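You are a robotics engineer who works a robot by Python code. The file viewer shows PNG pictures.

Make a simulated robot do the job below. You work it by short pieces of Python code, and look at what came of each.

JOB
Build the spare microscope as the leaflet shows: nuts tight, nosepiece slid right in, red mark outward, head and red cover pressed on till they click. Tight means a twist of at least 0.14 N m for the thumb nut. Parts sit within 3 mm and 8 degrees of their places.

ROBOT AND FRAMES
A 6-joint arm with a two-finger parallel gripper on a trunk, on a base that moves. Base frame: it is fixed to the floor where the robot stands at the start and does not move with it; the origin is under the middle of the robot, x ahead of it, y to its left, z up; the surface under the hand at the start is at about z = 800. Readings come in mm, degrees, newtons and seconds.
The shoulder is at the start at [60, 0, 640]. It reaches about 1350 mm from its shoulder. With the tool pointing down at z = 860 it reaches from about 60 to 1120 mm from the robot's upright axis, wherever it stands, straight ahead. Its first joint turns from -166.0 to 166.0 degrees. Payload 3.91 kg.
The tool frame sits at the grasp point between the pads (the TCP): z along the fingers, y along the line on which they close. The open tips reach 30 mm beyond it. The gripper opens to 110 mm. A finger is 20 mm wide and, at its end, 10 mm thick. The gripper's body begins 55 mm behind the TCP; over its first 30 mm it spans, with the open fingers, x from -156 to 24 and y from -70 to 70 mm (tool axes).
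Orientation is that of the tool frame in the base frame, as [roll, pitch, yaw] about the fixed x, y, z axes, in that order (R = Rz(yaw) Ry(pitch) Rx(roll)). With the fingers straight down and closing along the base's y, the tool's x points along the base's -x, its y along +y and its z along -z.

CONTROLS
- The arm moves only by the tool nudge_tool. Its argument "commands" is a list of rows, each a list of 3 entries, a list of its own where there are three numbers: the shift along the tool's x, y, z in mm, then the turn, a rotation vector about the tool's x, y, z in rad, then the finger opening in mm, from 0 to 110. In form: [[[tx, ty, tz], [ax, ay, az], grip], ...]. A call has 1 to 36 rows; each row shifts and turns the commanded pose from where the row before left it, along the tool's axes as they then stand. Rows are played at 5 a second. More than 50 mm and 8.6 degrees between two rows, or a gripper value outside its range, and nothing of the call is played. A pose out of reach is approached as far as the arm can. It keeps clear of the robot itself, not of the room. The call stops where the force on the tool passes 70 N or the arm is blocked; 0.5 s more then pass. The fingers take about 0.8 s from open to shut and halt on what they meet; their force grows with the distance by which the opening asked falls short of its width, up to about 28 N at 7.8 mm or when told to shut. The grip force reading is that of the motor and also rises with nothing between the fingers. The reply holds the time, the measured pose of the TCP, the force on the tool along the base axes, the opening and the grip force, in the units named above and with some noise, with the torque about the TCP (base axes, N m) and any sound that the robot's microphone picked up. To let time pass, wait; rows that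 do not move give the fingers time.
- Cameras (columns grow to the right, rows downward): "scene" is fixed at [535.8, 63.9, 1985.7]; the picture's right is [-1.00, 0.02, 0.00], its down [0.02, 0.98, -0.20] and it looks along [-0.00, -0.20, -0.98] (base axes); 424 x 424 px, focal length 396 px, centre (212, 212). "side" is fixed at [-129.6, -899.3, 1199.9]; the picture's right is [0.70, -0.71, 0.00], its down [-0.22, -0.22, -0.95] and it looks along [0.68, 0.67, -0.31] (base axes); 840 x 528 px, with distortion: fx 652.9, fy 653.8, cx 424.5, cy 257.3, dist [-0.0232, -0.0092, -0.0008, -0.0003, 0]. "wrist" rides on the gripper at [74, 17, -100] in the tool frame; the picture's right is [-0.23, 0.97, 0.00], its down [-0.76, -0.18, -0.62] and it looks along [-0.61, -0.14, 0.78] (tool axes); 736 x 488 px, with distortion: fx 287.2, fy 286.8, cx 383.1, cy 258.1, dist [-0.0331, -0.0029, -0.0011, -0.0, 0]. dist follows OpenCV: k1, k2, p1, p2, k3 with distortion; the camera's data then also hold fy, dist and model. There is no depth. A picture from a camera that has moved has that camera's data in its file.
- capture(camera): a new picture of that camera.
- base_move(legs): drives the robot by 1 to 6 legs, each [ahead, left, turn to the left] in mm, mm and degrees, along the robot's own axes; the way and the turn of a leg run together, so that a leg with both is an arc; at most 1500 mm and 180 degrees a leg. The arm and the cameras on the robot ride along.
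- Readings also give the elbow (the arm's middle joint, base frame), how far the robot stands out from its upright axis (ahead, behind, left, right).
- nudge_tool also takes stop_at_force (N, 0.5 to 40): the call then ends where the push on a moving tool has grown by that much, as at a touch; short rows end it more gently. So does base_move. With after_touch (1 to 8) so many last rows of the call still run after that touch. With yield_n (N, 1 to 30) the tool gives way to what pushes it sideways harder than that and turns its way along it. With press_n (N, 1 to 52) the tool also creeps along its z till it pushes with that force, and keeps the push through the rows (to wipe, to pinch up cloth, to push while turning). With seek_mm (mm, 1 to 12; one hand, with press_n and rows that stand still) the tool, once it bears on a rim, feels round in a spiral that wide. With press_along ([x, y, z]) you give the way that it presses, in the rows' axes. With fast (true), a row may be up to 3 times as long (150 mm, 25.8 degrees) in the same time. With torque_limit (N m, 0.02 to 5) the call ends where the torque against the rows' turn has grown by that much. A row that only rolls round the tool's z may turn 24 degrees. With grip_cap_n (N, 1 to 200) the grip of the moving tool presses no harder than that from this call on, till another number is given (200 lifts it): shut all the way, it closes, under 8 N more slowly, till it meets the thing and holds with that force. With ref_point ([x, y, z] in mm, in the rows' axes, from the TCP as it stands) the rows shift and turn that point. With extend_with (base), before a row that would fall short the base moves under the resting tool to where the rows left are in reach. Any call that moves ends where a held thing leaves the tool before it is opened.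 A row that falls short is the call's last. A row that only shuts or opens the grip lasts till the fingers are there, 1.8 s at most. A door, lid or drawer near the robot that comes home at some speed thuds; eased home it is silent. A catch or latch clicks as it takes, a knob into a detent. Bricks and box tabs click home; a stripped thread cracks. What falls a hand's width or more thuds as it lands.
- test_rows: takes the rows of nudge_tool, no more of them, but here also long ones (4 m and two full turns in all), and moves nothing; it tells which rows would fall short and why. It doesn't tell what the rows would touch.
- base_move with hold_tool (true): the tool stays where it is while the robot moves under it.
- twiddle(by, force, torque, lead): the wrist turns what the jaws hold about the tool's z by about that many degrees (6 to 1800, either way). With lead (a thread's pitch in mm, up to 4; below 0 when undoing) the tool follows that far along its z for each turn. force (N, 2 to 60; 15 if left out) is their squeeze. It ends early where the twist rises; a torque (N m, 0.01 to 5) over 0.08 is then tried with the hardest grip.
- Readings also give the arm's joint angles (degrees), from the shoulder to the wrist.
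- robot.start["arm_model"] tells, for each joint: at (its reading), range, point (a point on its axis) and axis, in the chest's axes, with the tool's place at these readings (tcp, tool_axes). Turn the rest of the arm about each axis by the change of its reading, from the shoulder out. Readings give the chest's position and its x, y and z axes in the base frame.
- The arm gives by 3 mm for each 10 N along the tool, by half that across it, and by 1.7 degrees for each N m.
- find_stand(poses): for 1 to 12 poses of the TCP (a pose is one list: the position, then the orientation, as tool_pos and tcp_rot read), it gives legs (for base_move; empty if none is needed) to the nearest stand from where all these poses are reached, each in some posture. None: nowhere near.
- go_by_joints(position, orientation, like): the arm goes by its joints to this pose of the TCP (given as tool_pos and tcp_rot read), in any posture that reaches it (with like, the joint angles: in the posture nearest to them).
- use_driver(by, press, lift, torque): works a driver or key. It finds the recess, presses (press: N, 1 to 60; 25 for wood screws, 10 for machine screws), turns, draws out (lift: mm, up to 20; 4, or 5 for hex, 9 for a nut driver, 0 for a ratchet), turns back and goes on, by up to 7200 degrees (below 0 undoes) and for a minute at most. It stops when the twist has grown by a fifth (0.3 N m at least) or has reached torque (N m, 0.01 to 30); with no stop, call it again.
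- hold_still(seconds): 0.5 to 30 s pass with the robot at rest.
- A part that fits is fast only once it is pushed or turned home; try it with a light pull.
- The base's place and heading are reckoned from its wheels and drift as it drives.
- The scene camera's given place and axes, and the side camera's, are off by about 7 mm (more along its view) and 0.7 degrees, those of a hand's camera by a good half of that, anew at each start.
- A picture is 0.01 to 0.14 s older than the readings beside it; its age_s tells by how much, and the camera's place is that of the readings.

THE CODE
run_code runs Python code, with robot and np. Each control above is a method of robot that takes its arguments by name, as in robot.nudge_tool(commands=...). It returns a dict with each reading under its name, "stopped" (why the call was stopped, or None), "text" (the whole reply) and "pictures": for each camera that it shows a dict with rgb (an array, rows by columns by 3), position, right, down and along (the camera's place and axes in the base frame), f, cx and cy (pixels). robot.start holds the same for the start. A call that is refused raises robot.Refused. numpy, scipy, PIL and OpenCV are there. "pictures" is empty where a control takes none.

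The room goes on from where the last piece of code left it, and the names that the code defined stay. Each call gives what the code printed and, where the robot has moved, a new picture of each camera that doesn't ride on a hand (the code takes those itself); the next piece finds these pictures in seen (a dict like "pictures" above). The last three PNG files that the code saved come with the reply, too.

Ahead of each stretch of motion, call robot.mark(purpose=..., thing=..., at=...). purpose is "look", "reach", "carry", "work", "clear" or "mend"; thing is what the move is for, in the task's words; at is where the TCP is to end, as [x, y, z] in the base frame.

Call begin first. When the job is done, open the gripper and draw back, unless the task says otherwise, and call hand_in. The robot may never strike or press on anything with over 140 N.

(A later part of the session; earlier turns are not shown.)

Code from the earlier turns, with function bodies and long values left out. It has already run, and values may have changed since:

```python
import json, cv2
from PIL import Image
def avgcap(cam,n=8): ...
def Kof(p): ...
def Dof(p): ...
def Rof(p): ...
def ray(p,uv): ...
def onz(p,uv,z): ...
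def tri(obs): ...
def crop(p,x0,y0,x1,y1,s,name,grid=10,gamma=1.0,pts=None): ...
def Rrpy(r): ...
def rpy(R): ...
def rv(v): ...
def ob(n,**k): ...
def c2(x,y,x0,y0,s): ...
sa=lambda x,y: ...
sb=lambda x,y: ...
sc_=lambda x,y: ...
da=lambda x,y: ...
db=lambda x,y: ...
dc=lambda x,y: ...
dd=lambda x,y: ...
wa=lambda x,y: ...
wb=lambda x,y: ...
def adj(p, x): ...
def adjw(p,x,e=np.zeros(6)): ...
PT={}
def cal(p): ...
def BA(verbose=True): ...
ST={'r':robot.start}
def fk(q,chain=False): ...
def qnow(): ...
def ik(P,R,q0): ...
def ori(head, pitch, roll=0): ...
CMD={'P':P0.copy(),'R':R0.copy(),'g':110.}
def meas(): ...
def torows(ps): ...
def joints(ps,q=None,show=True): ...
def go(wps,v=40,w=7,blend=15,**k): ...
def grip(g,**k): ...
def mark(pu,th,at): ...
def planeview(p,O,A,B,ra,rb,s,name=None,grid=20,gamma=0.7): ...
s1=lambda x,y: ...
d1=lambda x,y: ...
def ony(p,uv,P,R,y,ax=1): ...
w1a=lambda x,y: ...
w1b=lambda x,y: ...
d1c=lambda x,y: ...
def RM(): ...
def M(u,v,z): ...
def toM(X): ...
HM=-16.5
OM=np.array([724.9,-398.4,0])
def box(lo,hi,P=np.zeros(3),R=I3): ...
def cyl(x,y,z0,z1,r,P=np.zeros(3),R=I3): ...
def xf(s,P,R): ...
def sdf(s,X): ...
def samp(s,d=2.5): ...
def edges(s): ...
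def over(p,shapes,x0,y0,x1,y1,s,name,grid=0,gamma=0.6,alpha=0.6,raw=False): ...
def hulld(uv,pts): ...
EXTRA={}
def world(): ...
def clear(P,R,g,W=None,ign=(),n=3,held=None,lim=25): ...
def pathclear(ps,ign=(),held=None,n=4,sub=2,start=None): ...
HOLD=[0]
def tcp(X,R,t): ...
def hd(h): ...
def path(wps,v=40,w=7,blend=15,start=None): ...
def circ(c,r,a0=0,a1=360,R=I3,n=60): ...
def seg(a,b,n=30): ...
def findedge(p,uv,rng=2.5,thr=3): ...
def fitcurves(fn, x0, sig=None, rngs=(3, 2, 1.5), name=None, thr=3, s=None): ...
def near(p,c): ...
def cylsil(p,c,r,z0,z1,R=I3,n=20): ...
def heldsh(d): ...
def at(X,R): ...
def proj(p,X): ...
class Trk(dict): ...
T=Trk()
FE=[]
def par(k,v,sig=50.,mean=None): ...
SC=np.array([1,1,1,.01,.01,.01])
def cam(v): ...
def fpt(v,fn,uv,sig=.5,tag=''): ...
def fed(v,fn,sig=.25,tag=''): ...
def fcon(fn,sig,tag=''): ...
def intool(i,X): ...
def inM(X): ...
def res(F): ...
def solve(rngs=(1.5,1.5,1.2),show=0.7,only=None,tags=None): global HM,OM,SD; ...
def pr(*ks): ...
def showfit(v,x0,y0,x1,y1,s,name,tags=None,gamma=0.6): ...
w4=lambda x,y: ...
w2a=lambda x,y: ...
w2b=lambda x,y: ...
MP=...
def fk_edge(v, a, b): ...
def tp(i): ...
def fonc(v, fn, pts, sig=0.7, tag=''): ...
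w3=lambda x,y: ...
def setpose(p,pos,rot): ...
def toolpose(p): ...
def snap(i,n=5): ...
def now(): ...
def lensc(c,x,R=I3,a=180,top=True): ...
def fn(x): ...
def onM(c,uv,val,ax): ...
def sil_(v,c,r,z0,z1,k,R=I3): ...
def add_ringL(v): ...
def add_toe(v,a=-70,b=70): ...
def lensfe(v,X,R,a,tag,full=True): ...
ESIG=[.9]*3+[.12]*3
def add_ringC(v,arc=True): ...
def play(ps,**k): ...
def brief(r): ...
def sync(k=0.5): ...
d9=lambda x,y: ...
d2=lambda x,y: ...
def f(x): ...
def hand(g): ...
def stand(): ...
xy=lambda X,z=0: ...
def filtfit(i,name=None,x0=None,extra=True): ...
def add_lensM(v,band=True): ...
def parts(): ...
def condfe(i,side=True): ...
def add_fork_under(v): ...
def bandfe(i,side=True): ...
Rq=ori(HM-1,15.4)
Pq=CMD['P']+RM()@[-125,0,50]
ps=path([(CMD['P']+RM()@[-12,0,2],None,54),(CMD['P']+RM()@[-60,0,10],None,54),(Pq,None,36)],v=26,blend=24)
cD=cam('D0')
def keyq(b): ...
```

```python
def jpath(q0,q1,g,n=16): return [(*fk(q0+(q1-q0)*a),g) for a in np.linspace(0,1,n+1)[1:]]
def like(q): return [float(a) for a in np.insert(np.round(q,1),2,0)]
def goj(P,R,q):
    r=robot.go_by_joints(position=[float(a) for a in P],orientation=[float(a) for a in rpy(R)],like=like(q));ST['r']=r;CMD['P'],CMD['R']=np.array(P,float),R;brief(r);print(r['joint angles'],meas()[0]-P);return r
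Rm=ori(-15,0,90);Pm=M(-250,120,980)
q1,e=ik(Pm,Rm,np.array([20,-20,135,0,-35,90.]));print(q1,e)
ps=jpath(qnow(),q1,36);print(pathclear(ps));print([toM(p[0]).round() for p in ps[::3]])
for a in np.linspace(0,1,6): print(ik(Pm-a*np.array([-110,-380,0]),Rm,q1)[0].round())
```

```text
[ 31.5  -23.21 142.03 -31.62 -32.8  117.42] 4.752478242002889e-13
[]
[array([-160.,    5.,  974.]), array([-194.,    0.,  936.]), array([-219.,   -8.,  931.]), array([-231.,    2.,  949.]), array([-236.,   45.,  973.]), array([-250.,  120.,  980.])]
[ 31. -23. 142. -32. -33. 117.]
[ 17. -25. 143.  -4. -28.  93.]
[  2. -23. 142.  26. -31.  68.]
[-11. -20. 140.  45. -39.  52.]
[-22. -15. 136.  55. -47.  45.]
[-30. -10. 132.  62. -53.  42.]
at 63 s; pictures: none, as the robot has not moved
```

```python
mark('reach','stage',M(-337,368,833))
r=goj(Pm,Rm,q1);snap(26,3)
r=robot.base_move(legs=[[-110,-380,0]],hold_tool=True);ST['r']=r;brief(r);print(r['robot x, y, heading'],r['joint angles'])
snap(27,4)
Image.fromarray(np.vstack([over(p,stand(),0,0,736,340,2,None,0,.7,.3) for p in(W26,W27)])).save('a.png')
```

```text
t 70.0 pos [521.8, -215.3, 980.4] rot [89.9, 0.0, 75.1] F [0.4, 0.1, 0.0] M [0.0, -0.01, -0.01] open 35.9 gf 0.0
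[31.6, -23.4, 0.0, 142.1, -32.0, -33.0, 117.8] [-0.47 -0.62  0.4 ]
t 78.3 pos [526.7, -210.0, 979.7] rot [89.9, 0.0, 74.8] F [-0.1, 0.3, -0.2] M [0.03, 0.0, 0.01] open 35.9 gf 0.1
[-105.4, -373.3, 0.1] [-30.4, -10.0, 0.0, 132.0, 62.4, -53.6, 41.4]
at 78 s; pictures: scene, side, a.png
```

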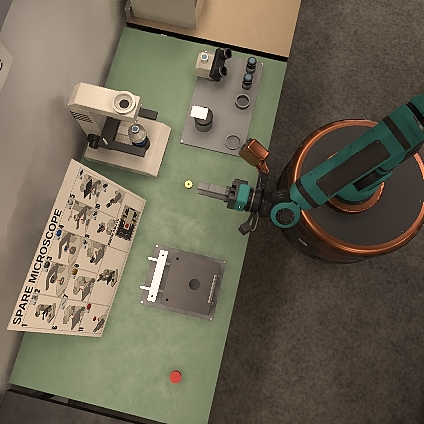

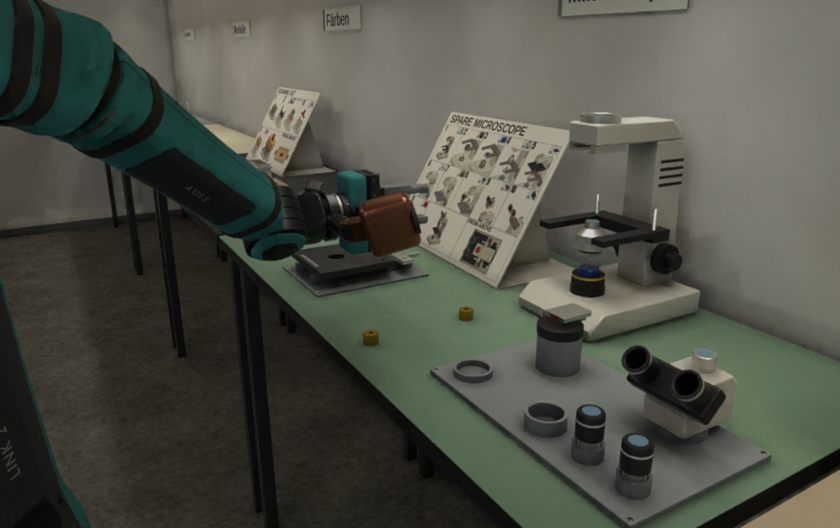

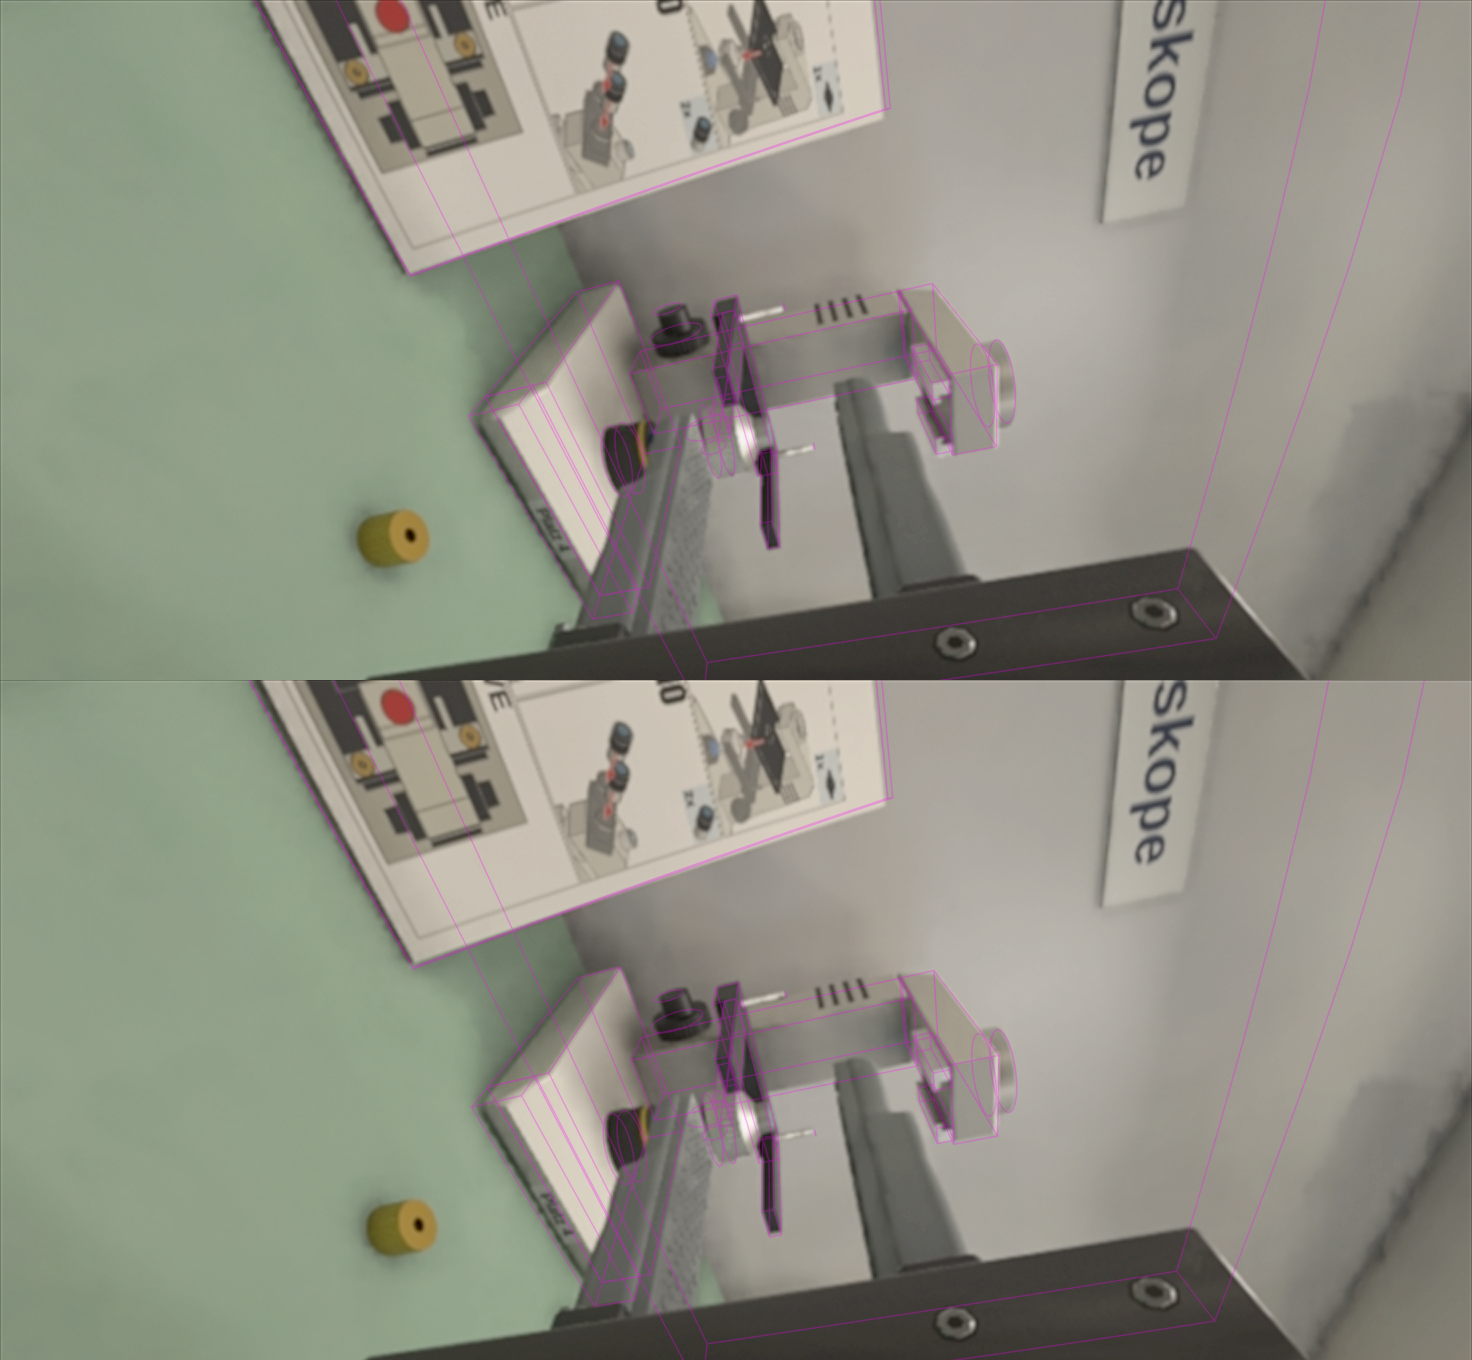

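```python
crop(W26,340,130,520,285,8,'a.png',10,0.9)
crop(W26,160,110,320,300,6,'b.png',10,0.8)
crop(S27,185,130,305,245,9,'c.png',10,0.6);
```

```text
at 78 s; pictures: a.png, b.png, c.png
```

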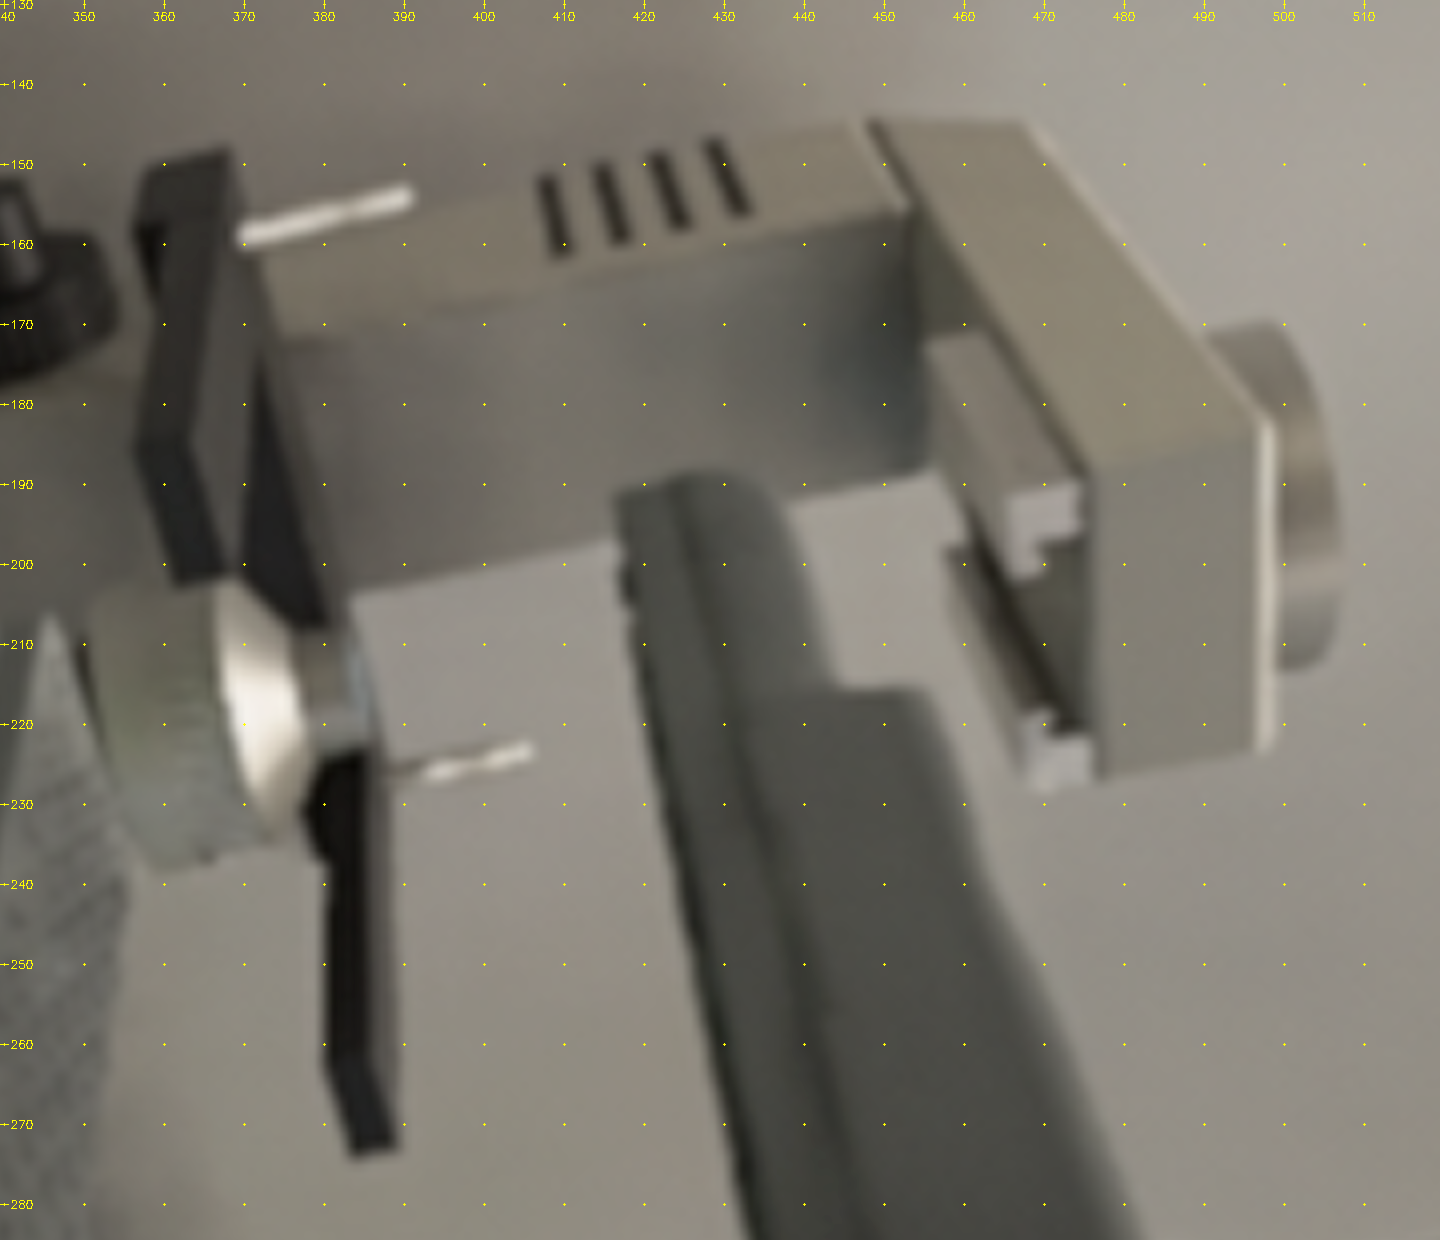

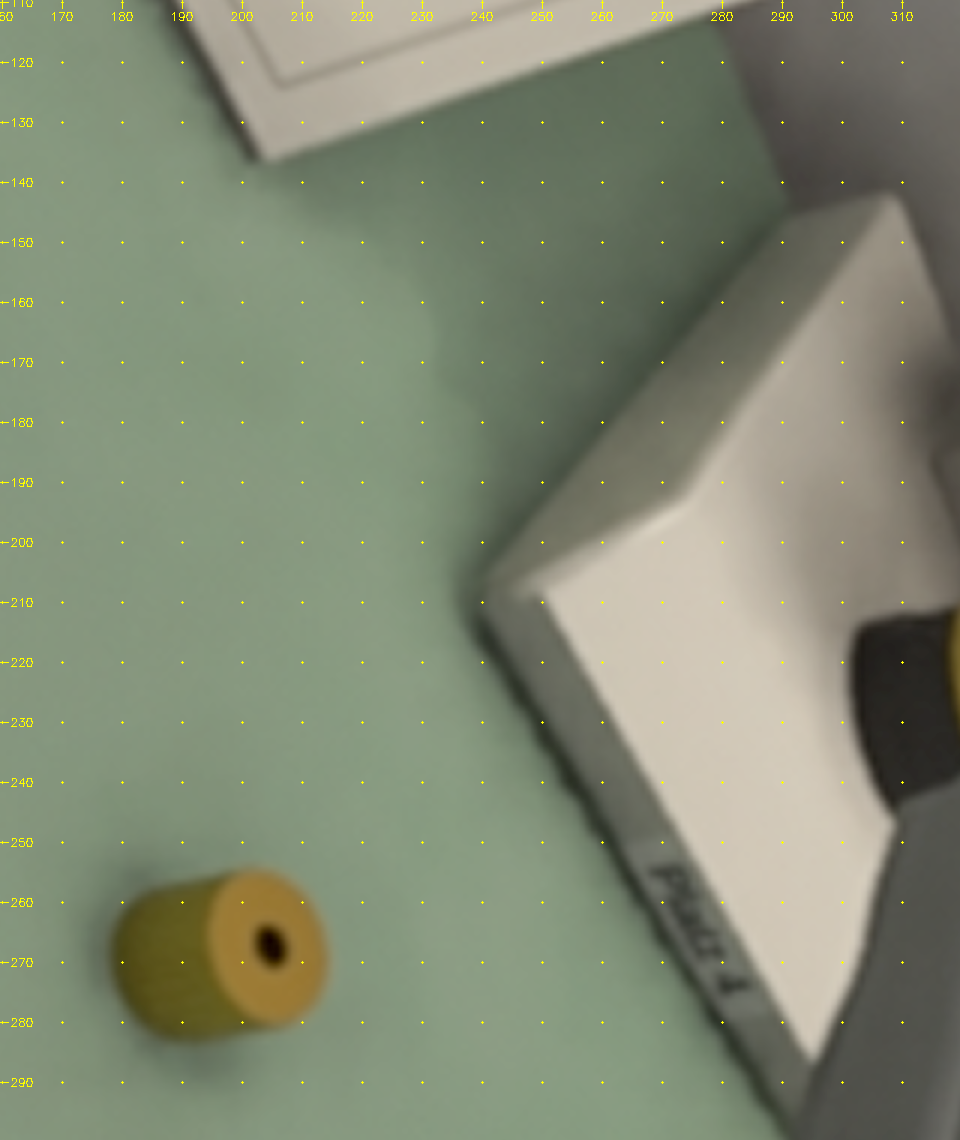

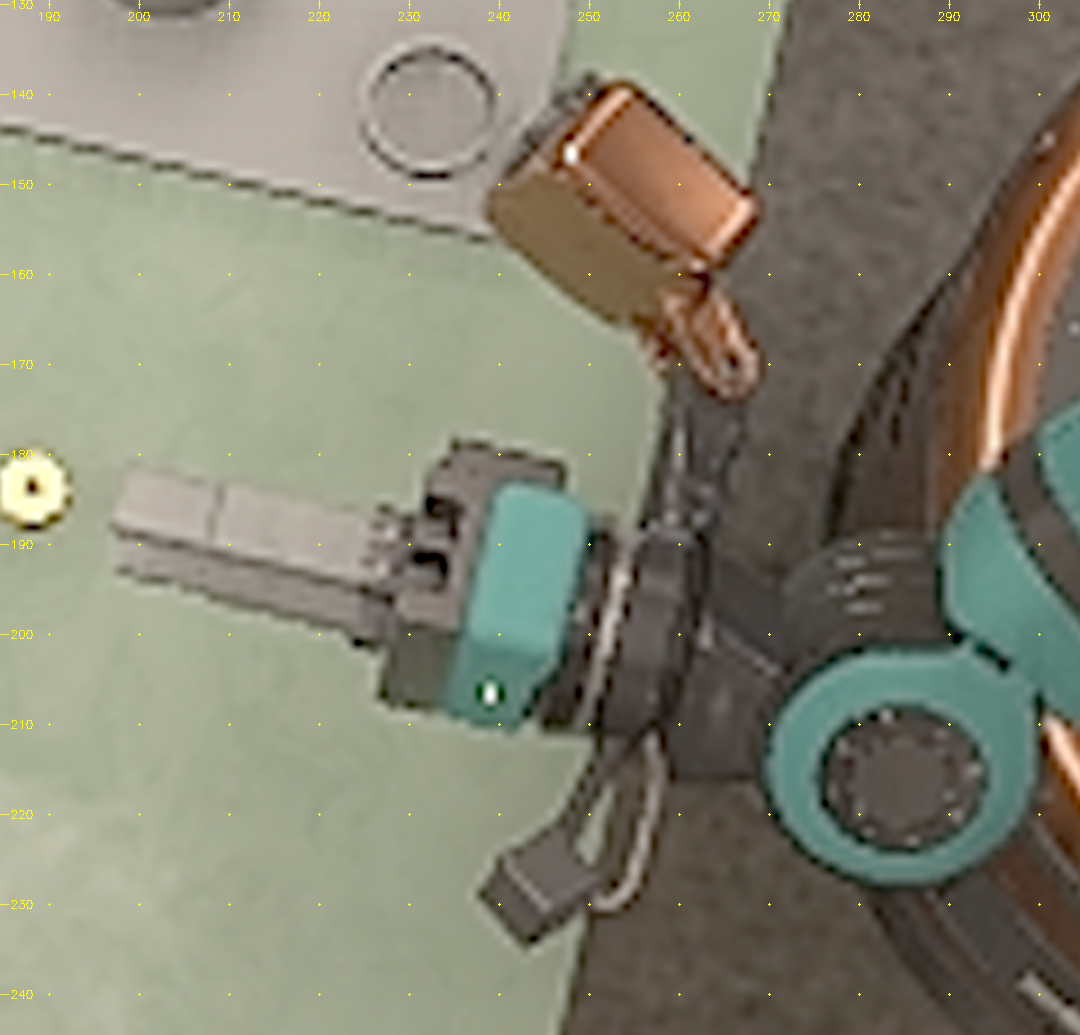

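```python
par('odo',[0,0,0,0],[5,5,1,.4]);ODO_C=np.array([600,-300,0.])
def odo(P,R):
    o=T['odo'];Q=rv([0,0,np.radians(o[3])]);return Q@(P-ODO_C)+ODO_C+o[:3],Q@R
def unodo(P,R):
    o=T['odo'];Q=rv([0,0,-np.radians(o[3])]);return Q@(P-ODO_C-o[:3])+ODO_C,Q@R
def toolpose(p): return odo(*p['pose']) if p.get('moved') else p['pose']
def tp(i):
    k=f'e{i}'
    if k not in T: par(k,np.zeros(6),ESIG)
    P,R=toolpose(globals()[f'W{i}']);e=T[k]*SC;return P+e[:3],rv(e[3:])@R
_setpose0=setpose
def setpose(p,pos,rot): _setpose0(p,pos,rot);p['moved']=True
W27['moved']=True
def meas(): return odo(np.array(ST['r']['tool_pos']),Rrpy(ST['r']['tcp_rot']))
def now():
    p=robot.capture(camera='wrist')['pictures']['wrist'];setpose(p,ST['r']['tool_pos'],ST['r']['tcp_rot']);return toolpose(p)
def goj(P,R,q):
    P2,R2=unodo(np.array(P,float),R)
    r=robot.go_by_joints(position=[float(a) for a in P2],orientation=[float(a) for a in rpy(R2)],like=like(q));ST['r']=r;CMD['P'],CMD['R']=np.array(P,float),R;brief(r);print(r['joint angles'],meas()[0]-P);return r
a26=lambda x,y:c2(x,y,340,130,8);b26=lambda x,y:c2(x,y,160,110,6)
par('nutA',PT['nutA']);fpt('S27',lambda:T['nutA'],c2(32,486,185,130,9),.35,'nutA');fpt('W5',lambda:T['nutA'],(735-c2(1086,470,0,130,2.2)[0],487-c2(1086,470,0,130,2.2)[1]),.7,'nutA');fpt('D4',lambda:T['nutA'],c2(164,987,430,90,4.5),.5,'nutA')
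fcon(lambda:T['nutA'][2]-T['nutB'][2],.2,'lev')
par('slot',[-30,18.5,13,1064.5,1070.5,1060.5,26.5])
sl=lambda j,s,k:inM((T['slot'][0],s*T['slot'][j],T['slot'][k]))
L26=[(lambda:T['nutA'],b26(270,946)),(lambda:T['toeL'],b26(543,595)),(lambda:inM(T['stud']),a26(412,195)),(lambda:inM(T['stud']*[1,-1,1]),a26(533,750)),(lambda:inM(MP['studL_bot']()),a26(238,237)),
 (lambda:inM(MP['forkR_o']()),a26(400,1152)),(lambda:inM(MP['forkL_i']()),a26(229,578)),(lambda:inM(MP['forkL_o']()),a26(188,442)),
 (lambda:sl(1,1,3),a26(1037,545)),(lambda:sl(2,1,3),a26(1039,574)),(lambda:sl(1,1,4),a26(1082,538)),(lambda:sl(1,-1,3),a26(1054,738)),(lambda:sl(2,-1,3),a26(1053,708)),(lambda:sl(1,-1,4),a26(1092,733)),(lambda:sl(6,1,5),a26(1006,494)),(lambda:sl(2,1,5),a26(1011,579))]
g1,g2=[cv2.cvtColor(p['rgb'],cv2.COLOR_RGB2GRAY) for p in(W26,W27)]
p0=np.float32([u for _,u in L26]).reshape(-1,1,2);p1,st,_=cv2.calcOpticalFlowPyrLK(g1,g2,p0,p0+np.float32([1.5,3]),winSize=(11,11),maxLevel=1,flags=cv2.OPTFLOW_USE_INITIAL_FLOW)
for (fn,u),u2 in zip(L26,p1[:,0]): fpt('W26',fn,u,.5,'p26');fpt('W27',fn,u2,.5,'p26')
for v in('W26','W27'): add_toe(v,-30,75)
solve((1.5,1.5,1.2));pr('odo','e26','e27','cW','M','stud','slot','nutA')
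print([toM(T[n]) for n in('st_c','st_hR','st_hL')])
```

```text
[('D0', 'ringC', 1.4), ('D0', 'u_fr', 1.6), ('D0', 'u_fl', 1.7), ('D0', 'u_br', 1.7), ('D0', 'tip', 1.5), ('W0', 'tip', 1.3), ('W2', 'tip', 1.7), ('W4', 'tip', 1.3), ('S0', 'fork', 0.8), ('D9', 'lh', 0.9), ('W12', 'cnd', 0.9), ('W20', 'cnd', 0.8), ('W25', 'fork', 0.8), ('W25', 'fork', 0.8), ('W27', 'p26', 2.5)]
odo [-2.78  2.04  0.03 -0.15] +- [1.01 1.05 0.72 0.16]
e26 [ 0.65  1.23  0.09  0.05 -0.    0.03] +- [0.45 0.5  0.45 0.11 0.11 0.11]
e27 [-0.09  0.07  0.02  0.03  0.   -0.01] +- [0.89 0.89 0.7  0.11 0.11 0.12]
cW [ 1.79 -0.75 -2.2  -0.41 -0.87 -0.14] +- [0.21 0.14 0.37 0.06 0.08 0.05]
M [ 728.72 -399.06  -16.04] +- [0.45 0.25 0.06]
stud [ 65.96  59.86 978.11] +- [0.31 0.14 0.34]
slot [ -31.4    17.49   12.31 1064.67 1071.09 1060.     27.31] +- [0.55 0.26 0.31 0.46 0.51 0.5  0.51]
nutA [ 586.91 -274.38  817.01] +- [0.62 0.42 0.44]
[array([-268.52,  368.95,  838.19]), array([-201.56,  310.5 ,  838.18]), array([-203.95,  430.29,  838.18])]
at 78 s; pictures: none, as the robot has not moved
```

```python
CMD['P'],CMD['R']=tp(27)
HS=-14.9;RS=rv([0,0,np.radians(HS)]);Sc=xy(T['st_c'])
EXTRA.update(stage=box((-60,-75,828),(82,75,838),Sc,RS),tray2=box((-75,-90,801),(145,90,808),Sc,RS),supL=box((-60,35,801),(125,48,828),Sc,RS),supR=box((-60,-48,801),(125,-35,828),Sc,RS),bar=box((98,-75,828),(122,75,834),Sc,RS))
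Rg=ori(HS,0,90);Pg=tcp(Sc+RS@[-38,0,834],Rg,(0,0,30));Pp=Pg+RS@[-40,0,28]
print(clear(Pg,Rg,18,n=8))
ps=path([(Pp+RS@[0,-30,70],Rg,24),(Pp,Rg,19)],v=34,blend=50);print(pathclear(ps));joints(ps)
r=play(ps);sync();snap(28)
im=over(W28,[EXTRA[k] for k in('stage','tray2','supL','supR','bar')]+[parts()['table']],100,0,500,380,3.6,None,20,0.55,0.3);Image.fromarray(im).save('a.png')
```

```text
[(-0.2, 'rail', 'table'), (3.0, 'fin-', 'tray2'), (3.0, 'tip-', 'stage'), (5.0, 'tip+', 'stage'), (6.7, 'fin-', 'stage'), (7.0, 'tip-', 'tray2'), (7.8, 'fin+', 'stage'), (9.0, 'car-', 'table')]
[(18.6, 'tip-', 'stage', 11)]
n 12 end [-57.  11. 124.  77. -77.  46.] min [-57.  -9. 124.  63. -77.  39.] max [-32.  11. 132.  77. -55.  46.] step [4. 3. 1. 2. 3. 3.]
t 81.6 pos [468.7, 54.8, 861.2] rot [90.0, 0.1, 75.0] F [0.0, -0.3, 0.2] M [0.01, -0.01, 0.01] open 19.5 gf 0.0
    err [-1.41 -0.31 -0.77] [-0.1   0.03 -0.25]
sync [-1.4  -0.59 -0.28] [-0.2   0.06 -0.19]
at 82 s; pictures: scene, side, a.png
```

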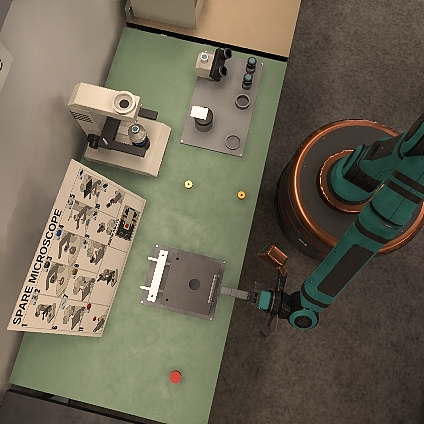

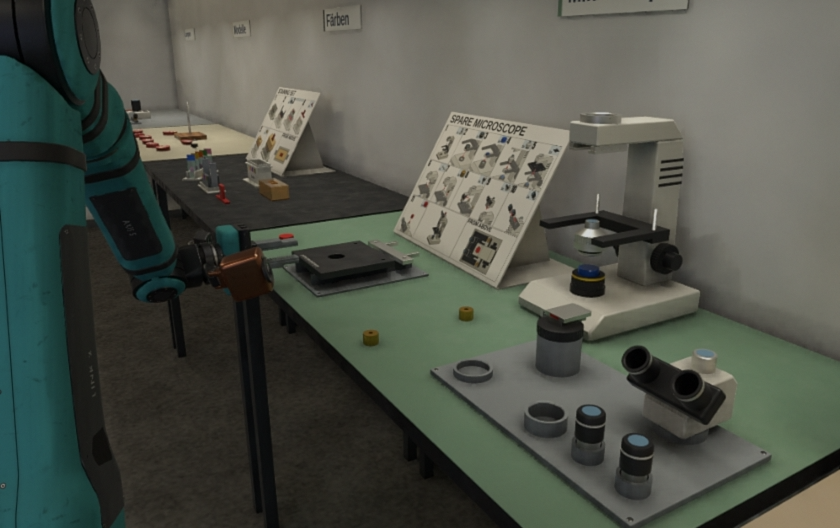

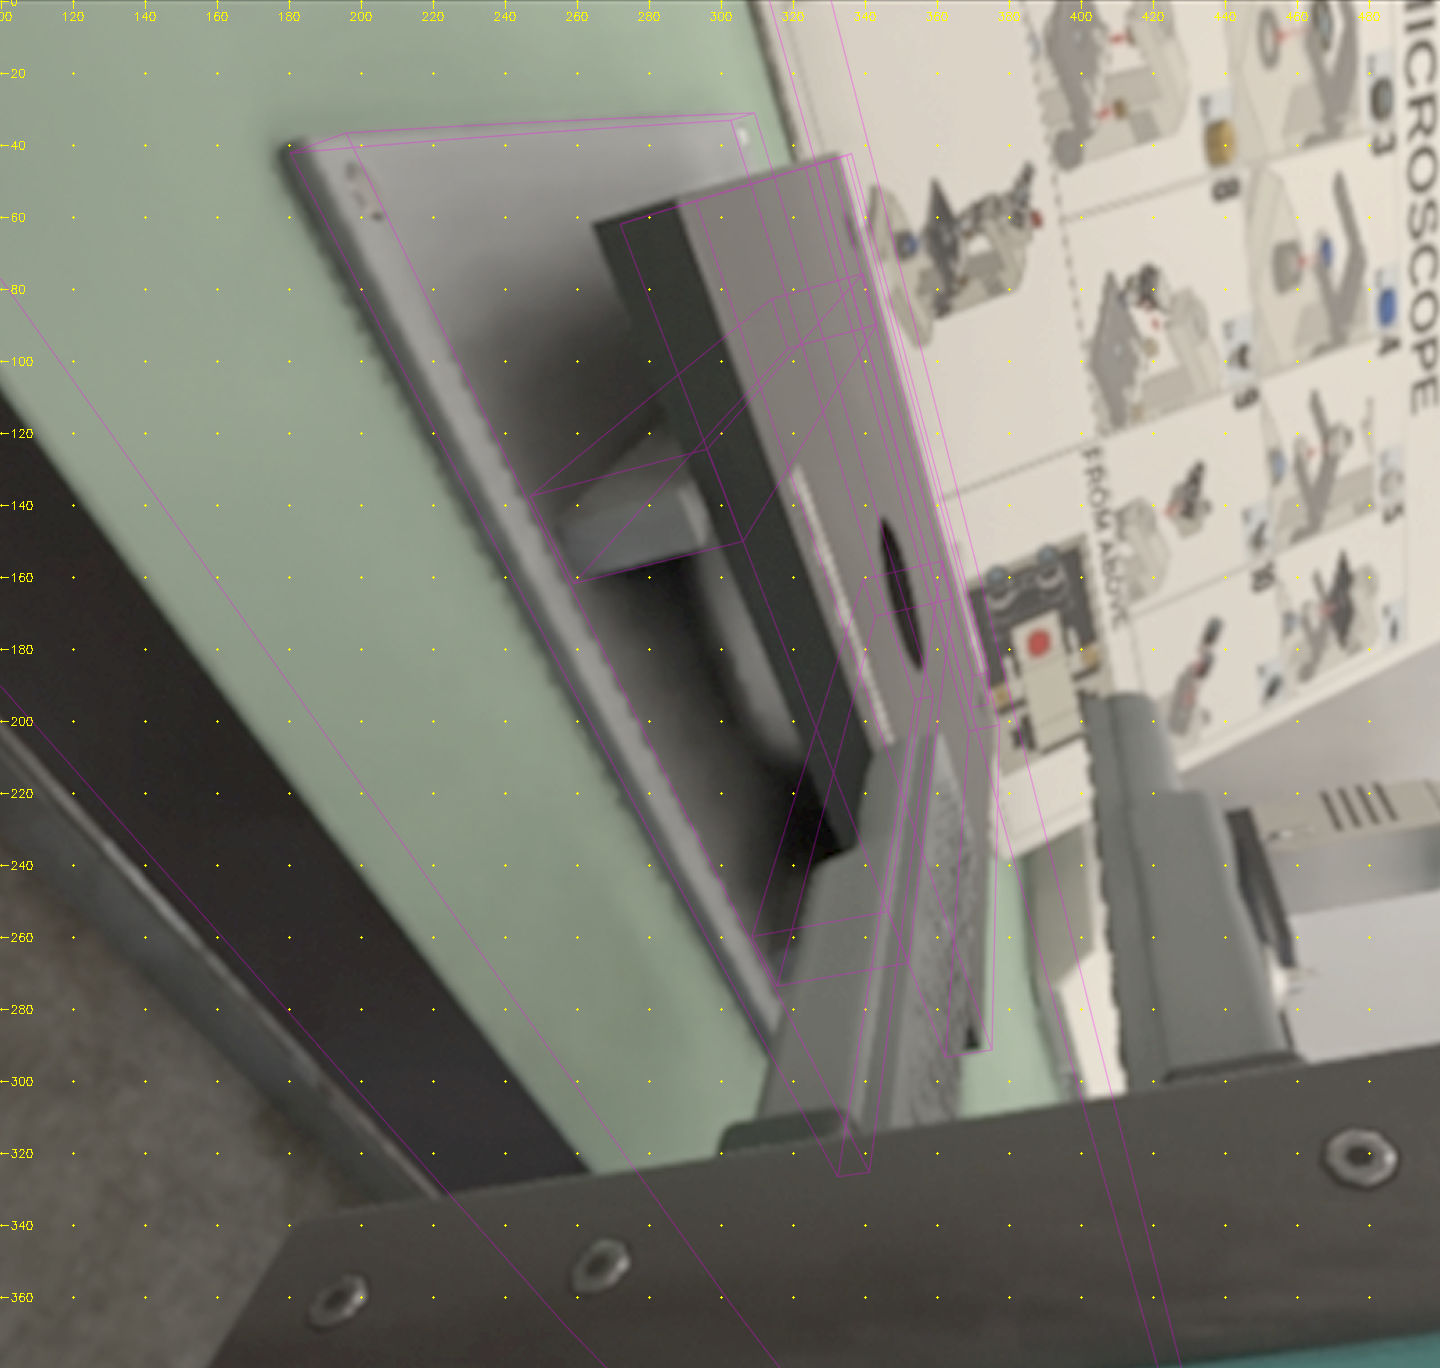

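```python
par('stg',[*Sc[:2],837.5,HS]);par('sdim',[-60,82,75,11,15.5],[5,5,3,3,3])
def inS(X): s=T['stg'];return np.array(X,float)@rv([0,0,np.radians(s[3])]).T+s[:3]
def scorner(c): d=T['sdim'];return np.array([d[c[0]],c[1]*d[2],-c[2]*d[3]])
def sedge(v,a,b,f0=.05,f1=.95,fr=inS,tag='stg',sig=.25): fed(v,lambda:fr(seg(scorner(a)+(scorner(b)-scorner(a))*f0,scorner(a)+(scorner(b)-scorner(a))*f1)),sig,tag=tag)
fcon(lambda:T['st_c']-inS((0,0,0)),.2,'stg');fcon(lambda:T['st_hL']-inS((66,60,0)),.2,'stg');fcon(lambda:T['st_hR']-inS((66,-60,0)),.2,'stg')
a28=lambda x,y:c2(x,y,100,0,3.6)
fpt('W28',lambda:inS(scorner((0,1,0))),a28(677,199),.6,'stg');fpt('W28',lambda:inS(scorner((0,1,1))),a28(592,223),.6,'stg');fpt('W28',lambda:T['u_fl'],a28(364,193),1.5,'stg')
for c,a in[((0,-1,0),dc(363,320)),((0,1,0),dc(192,190)),((1,1,0),dc(600,124)),((0,-1,1),dc(365,353))]: fpt('D0',lambda c=c:inS(scorner(c)),a,.7,'stg')
solve((0,0),tags=('stg','st_'),only=['stg','sdim','e28','st_c','st_hL','st_hR'],show=0)
sedge('W28',(0,1,0),(0,-1,0),.02,.2);sedge('W28',(0,1,1),(0,-1,1),.01,.12);sedge('W28',(0,1,0),(0,1,1),.2,.8);sedge('W28',(0,1,0),(1,1,0),.05,.9);fed('W28',lambda:inS(circ((0,0,0),T['sdim'][4])),tag='stg')
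sedge('D0',(0,1,0),(1,1,0));sedge('D0',(0,-1,0),(1,-1,0));sedge('D0',(1,1,0),(1,-1,0),.02,.25);sedge('D0',(0,1,1),(0,-1,1),.02,.2);fed('D0',lambda:inS(circ((0,0,0),T['sdim'][4])),tag='stg');fed('S0',lambda:inS(circ((0,0,0),T['sdim'][4])),tag='stg')
solve((2,1.5,1.2));pr('odo','e28','stg','sdim','u_fl','u_fr','ztray','bar_hL','bar_hR')
c=cam('W28');toS=lambda X:(X-T['stg'][:3]*[1,1,0])@rv([0,0,np.radians(T['stg'][3])])
for z in(799.5,801): print(toS(onz(c,[a28(0,385),a28(300,790),a28(596,1173)],z)),toS(onz(cam('S0'),[sc_(778,60),sc_(512,1315)],z)))
print(toS(onz(c,[a28(285,150),a28(770,1045)],800.5)))
showfit('W28',150,0,400,300,4,'a.png');
```

```text
[('D0', 'ringC', 1.4), ('D0', 'u_fr', 1.5), ('D0', 'u_fl', 1.6), ('D0', 'u_br', 1.6), ('D0', 'tip', 1.7), ('W0', 'tip', 1.2), ('W2', 'tip', 1.7), ('W4', 'tip', 1.3), ('S0', 'fork', 0.8), ('D9', 'lh', 0.9), ('W12', 'cnd', 0.9), ('W25', 'fork', 0.8), ('W25', 'fork', 0.8), ('W27', 'p26', 2.6), ('W28', 'stg', 2.4)]
odo [-1.91  1.28  0.48 -0.33] +- [0.87 0.87 0.61 0.12]
e28 [ 0.58 -0.91  0.79  0.06  0.01 -0.05] +- [0.8  0.75 0.63 0.11 0.12 0.12]
stg [572.82  30.33 837.96 -14.96] +- [0.71 0.71 0.44 0.14]
sdim [-60.3   80.84  74.61  11.01  15.41] +- [0.45 0.62 0.35 0.12 0.21]
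u_fl [527.01 128.85 807.74] +- [0.98 0.91 0.46]
u_fr [483.85 -33.58 807.84] +- [1.01 1.08 0.47]
ztray [807.95] +- [0.41]
bar_hL [694.28  60.4  834.23] +- [1.11 1.12 0.8 ]
bar_hR [663.46 -55.64 834.21] +- [0.93 0.92 0.79]
[[-122.81   76.55  799.5 ]
 [-122.77   38.97  799.5 ]
 [-122.87  -22.05  799.5 ]] [[-118.73 -361.58  799.5 ]
 [-126.22  267.27  799.5 ]]
[[-124.42   76.51  801.  ]
 [-124.38   39.64  801.  ]
 [-124.48  -20.23  801.  ]] [[-118.63 -361.1   801.  ]
 [-126.12  266.96  801.  ]]
[[-69.47  89.33 800.5 ]
 [-67.83 -55.14 800.5 ]]
at 82 s; pictures: a.png
```

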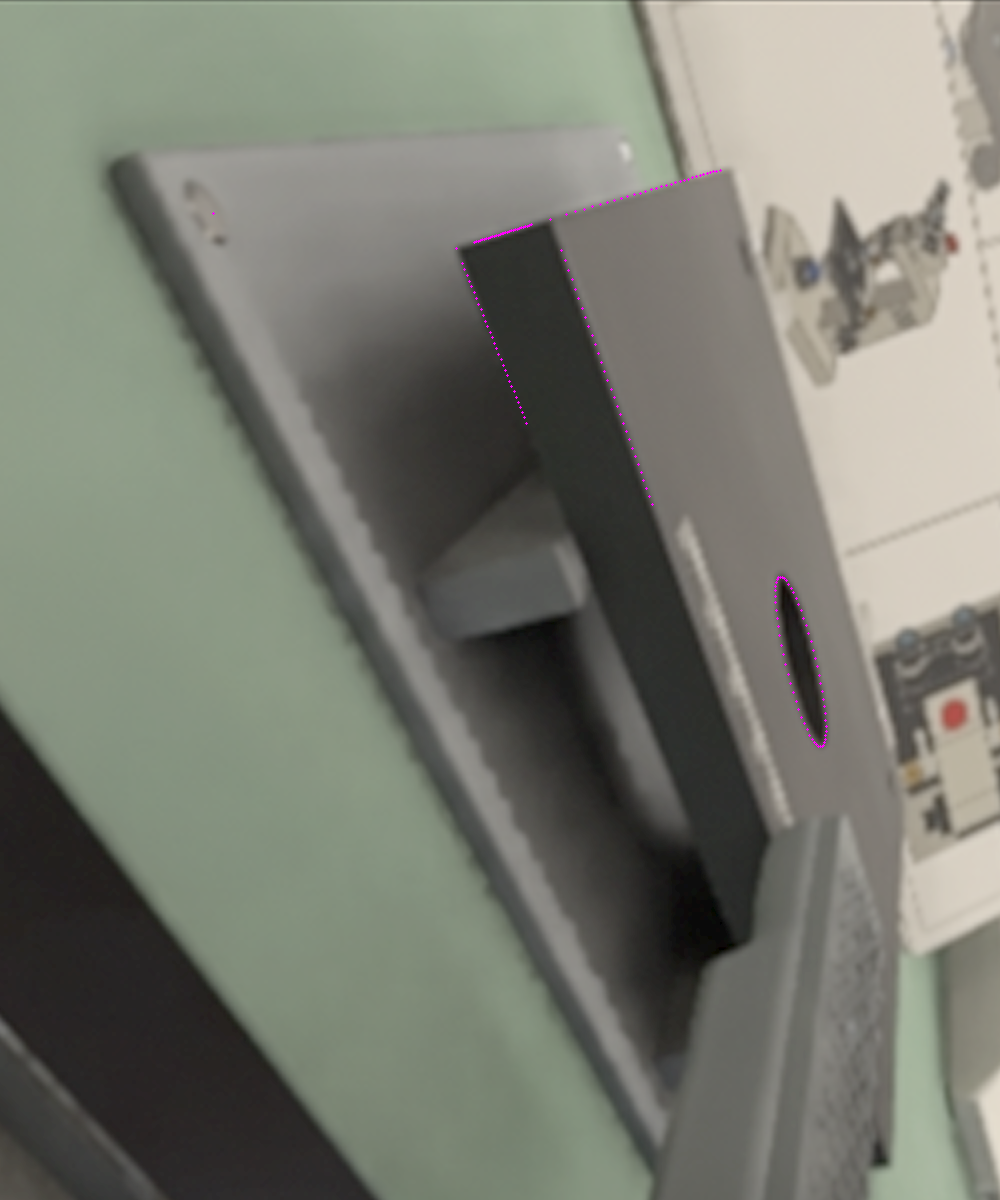

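```python
FE[:]=[F for F in FE if not(F['tag']=='lev' and F['fn'].__defaults__ and F['fn'].__defaults__[0] in('u_fr','u_fl','u_br'))]
for a,b in[('u_fr','u_fl'),('u_fr','u_br')]: fcon(lambda a=a,b=b:T[a][2]-T[b][2],.3,'lev')
solve((1.5,1.2),show=0);pr('odo','e28','stg','sdim','u_fl','M','cD')
HS=T['stg'][3];RS=rv([0,0,np.radians(HS)]);Sc=xy(T['stg']);zs=T['stg'][2]
print(toS(onz(cam('W28'),[a28(0,385),a28(300,790),a28(596,1173)],T['u_fl'][2]-4)))
CMD['P'],CMD['R']=tp(28)
Rg=ori(HS,0,90);Pg=tcp(Sc+RS@[-41.3,0,zs-5.3],Rg,(0,0,30))
r=go([(Pg+RS@[-30,0,0.5],Rg,20),(Pg,Rg,20)],v=6,blend=10,stop_at_force=4);snap(29,3)
Image.fromarray(np.hstack([over(W29,[box((-60.3,-74.6,-11),(81,74.6,0),T['stg'][:3],RS)],230,0,480,340,2.5,None,0,.5,.3),crop(S29,180,240,280,325,10,None,0,.6)])).save('a.png')
```

```text
odo [-2.    1.65  0.23 -0.32] +- [0.87 0.87 0.61 0.12]
e28 [ 0.48 -0.57  0.31  0.07  0.03 -0.04] +- [0.8  0.75 0.63 0.11 0.12 0.12]
stg [573.45  30.52 837.   -14.94] +- [0.72 0.71 0.46 0.14]
sdim [-60.48  80.97  74.86  11.08  15.43] +- [0.45 0.62 0.35 0.12 0.21]
u_fl [528.61 129.13 804.43] +- [1.01 0.91 0.68]
M [ 728.85 -399.13  -16.06] +- [0.45 0.25 0.06]
cD [ 6.65  9.24  0.24  0.33 -0.07  0.07] +- [1.03 0.97 0.92 0.07 0.09 0.09]
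[[-125.56   76.74  800.43]
 [-125.51   39.95  800.43]
 [-125.61  -19.8   800.43]]
t 85.0 pos [504.3, 47.9, 830.2] rot [90.0, -0.1, 75.5] F [0.8, -0.2, -0.2] M [0.01, 0.02, 0.02] open 19.5 gf 0.0
    ["stopped in row 12: the force on the tool changed by as much as was asked; the commanded pose now lies on the row's line, as far along as the tool got"]
    err [-0.31  1.18 -1.27] [ 0.1  -0.03  0.12]
at 85 s; pictures: scene, side, a.png
```

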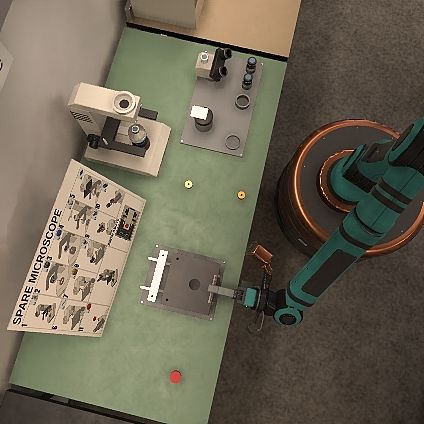

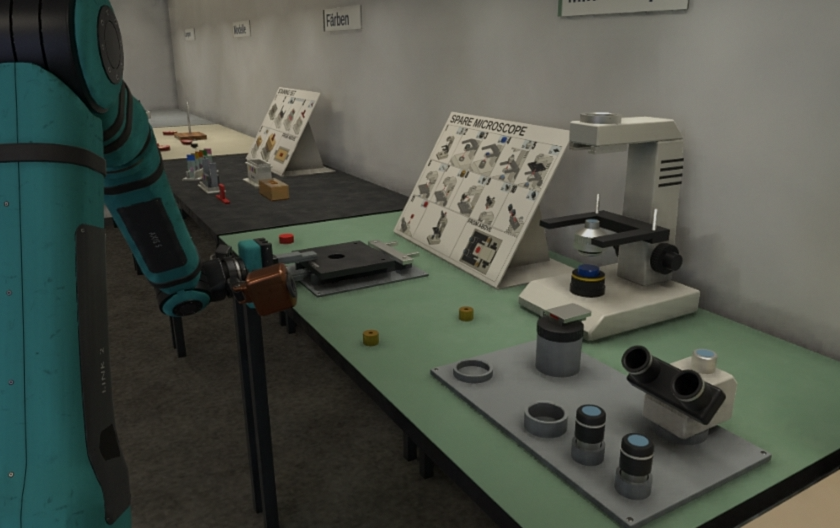

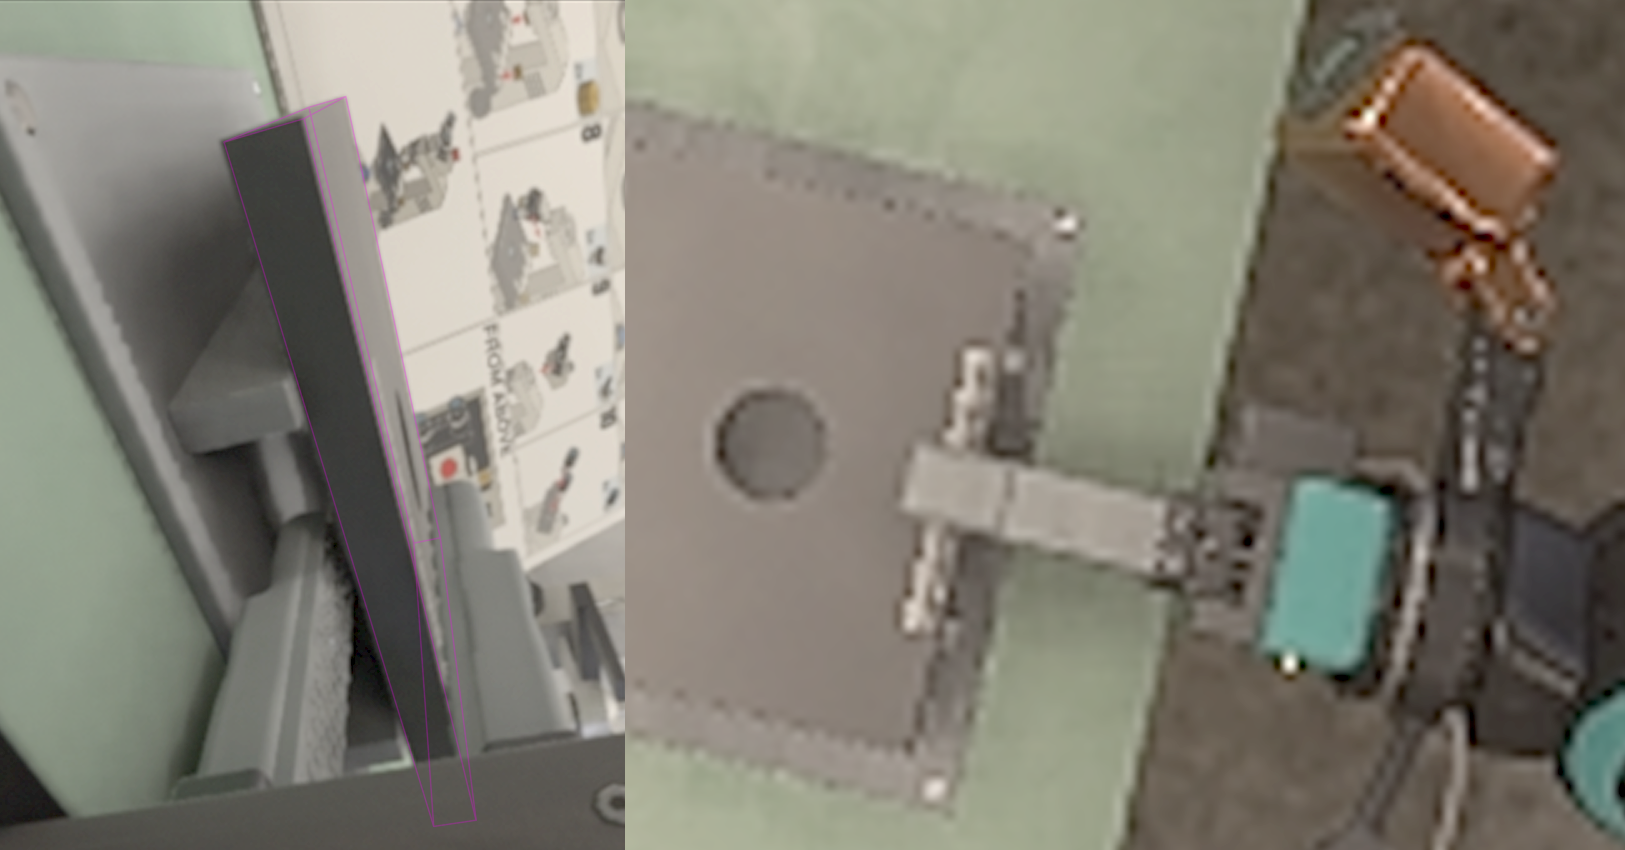

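```python
r=play([(CMD['P']+RS@[-0.4,0,1.2],CMD['R'],0)]*1+[(CMD['P']+RS@[-0.4,0,1.2],CMD['R'],0)]*3,grip_cap_n=200);HOLD[0]=11
P,R=now();OBJ={'t':R.T@(T['stg'][:3]-P),'R':R.T@RS};print(OBJ['t']);OBJ['t'][1]=5.5
del EXTRA['stage']
mark('carry','stage',M(-71,0,950))
r=go([(CMD['P']+RS@[-3,0,8],None),(CMD['P']+RS@[-5,-3,36],None)],v=10,blend=6);snap(30,4)
STG={'h_st':box((-60.4,-74.8,-11),(81,74.8,0))}
Image.fromarray(np.hstack([over(W30,[xf(s,*toolpose(W30)) for s in heldsh(STG).values()],230,0,480,340,2.5,None,0,.5,.3),over(D30,[xf(s,*toolpose(W30)) for s in heldsh(STG).values()],260,160,440,330,5,None,0,.6,.3)])).save('a.png')
```

```text
t 85.8 pos [504.4, 47.5, 830.9] rot [90.1, 0.0, 75.4] F [0.6, 0.4, 0.3] M [0.06, 0.11, -0.08] open 11.7 gf 27.9
    ['mean force: [-0.38, -0.18, -0.06]']
    err [ 0.17  0.68 -1.77] [0.03 0.1  0.02]
[-0.89  5.58 71.93]
t 87.4 pos [498.6, 48.1, 867.8] rot [90.1, -0.1, 75.4] F [0.2, 1.3, -3.7] M [0.07, 0.29, -0.02] open 11.7 gf 27.3
    err [-0.02  2.92 -0.87] [0.12 0.07 0.02]
at 87 s; pictures: scene, side, a.png
```

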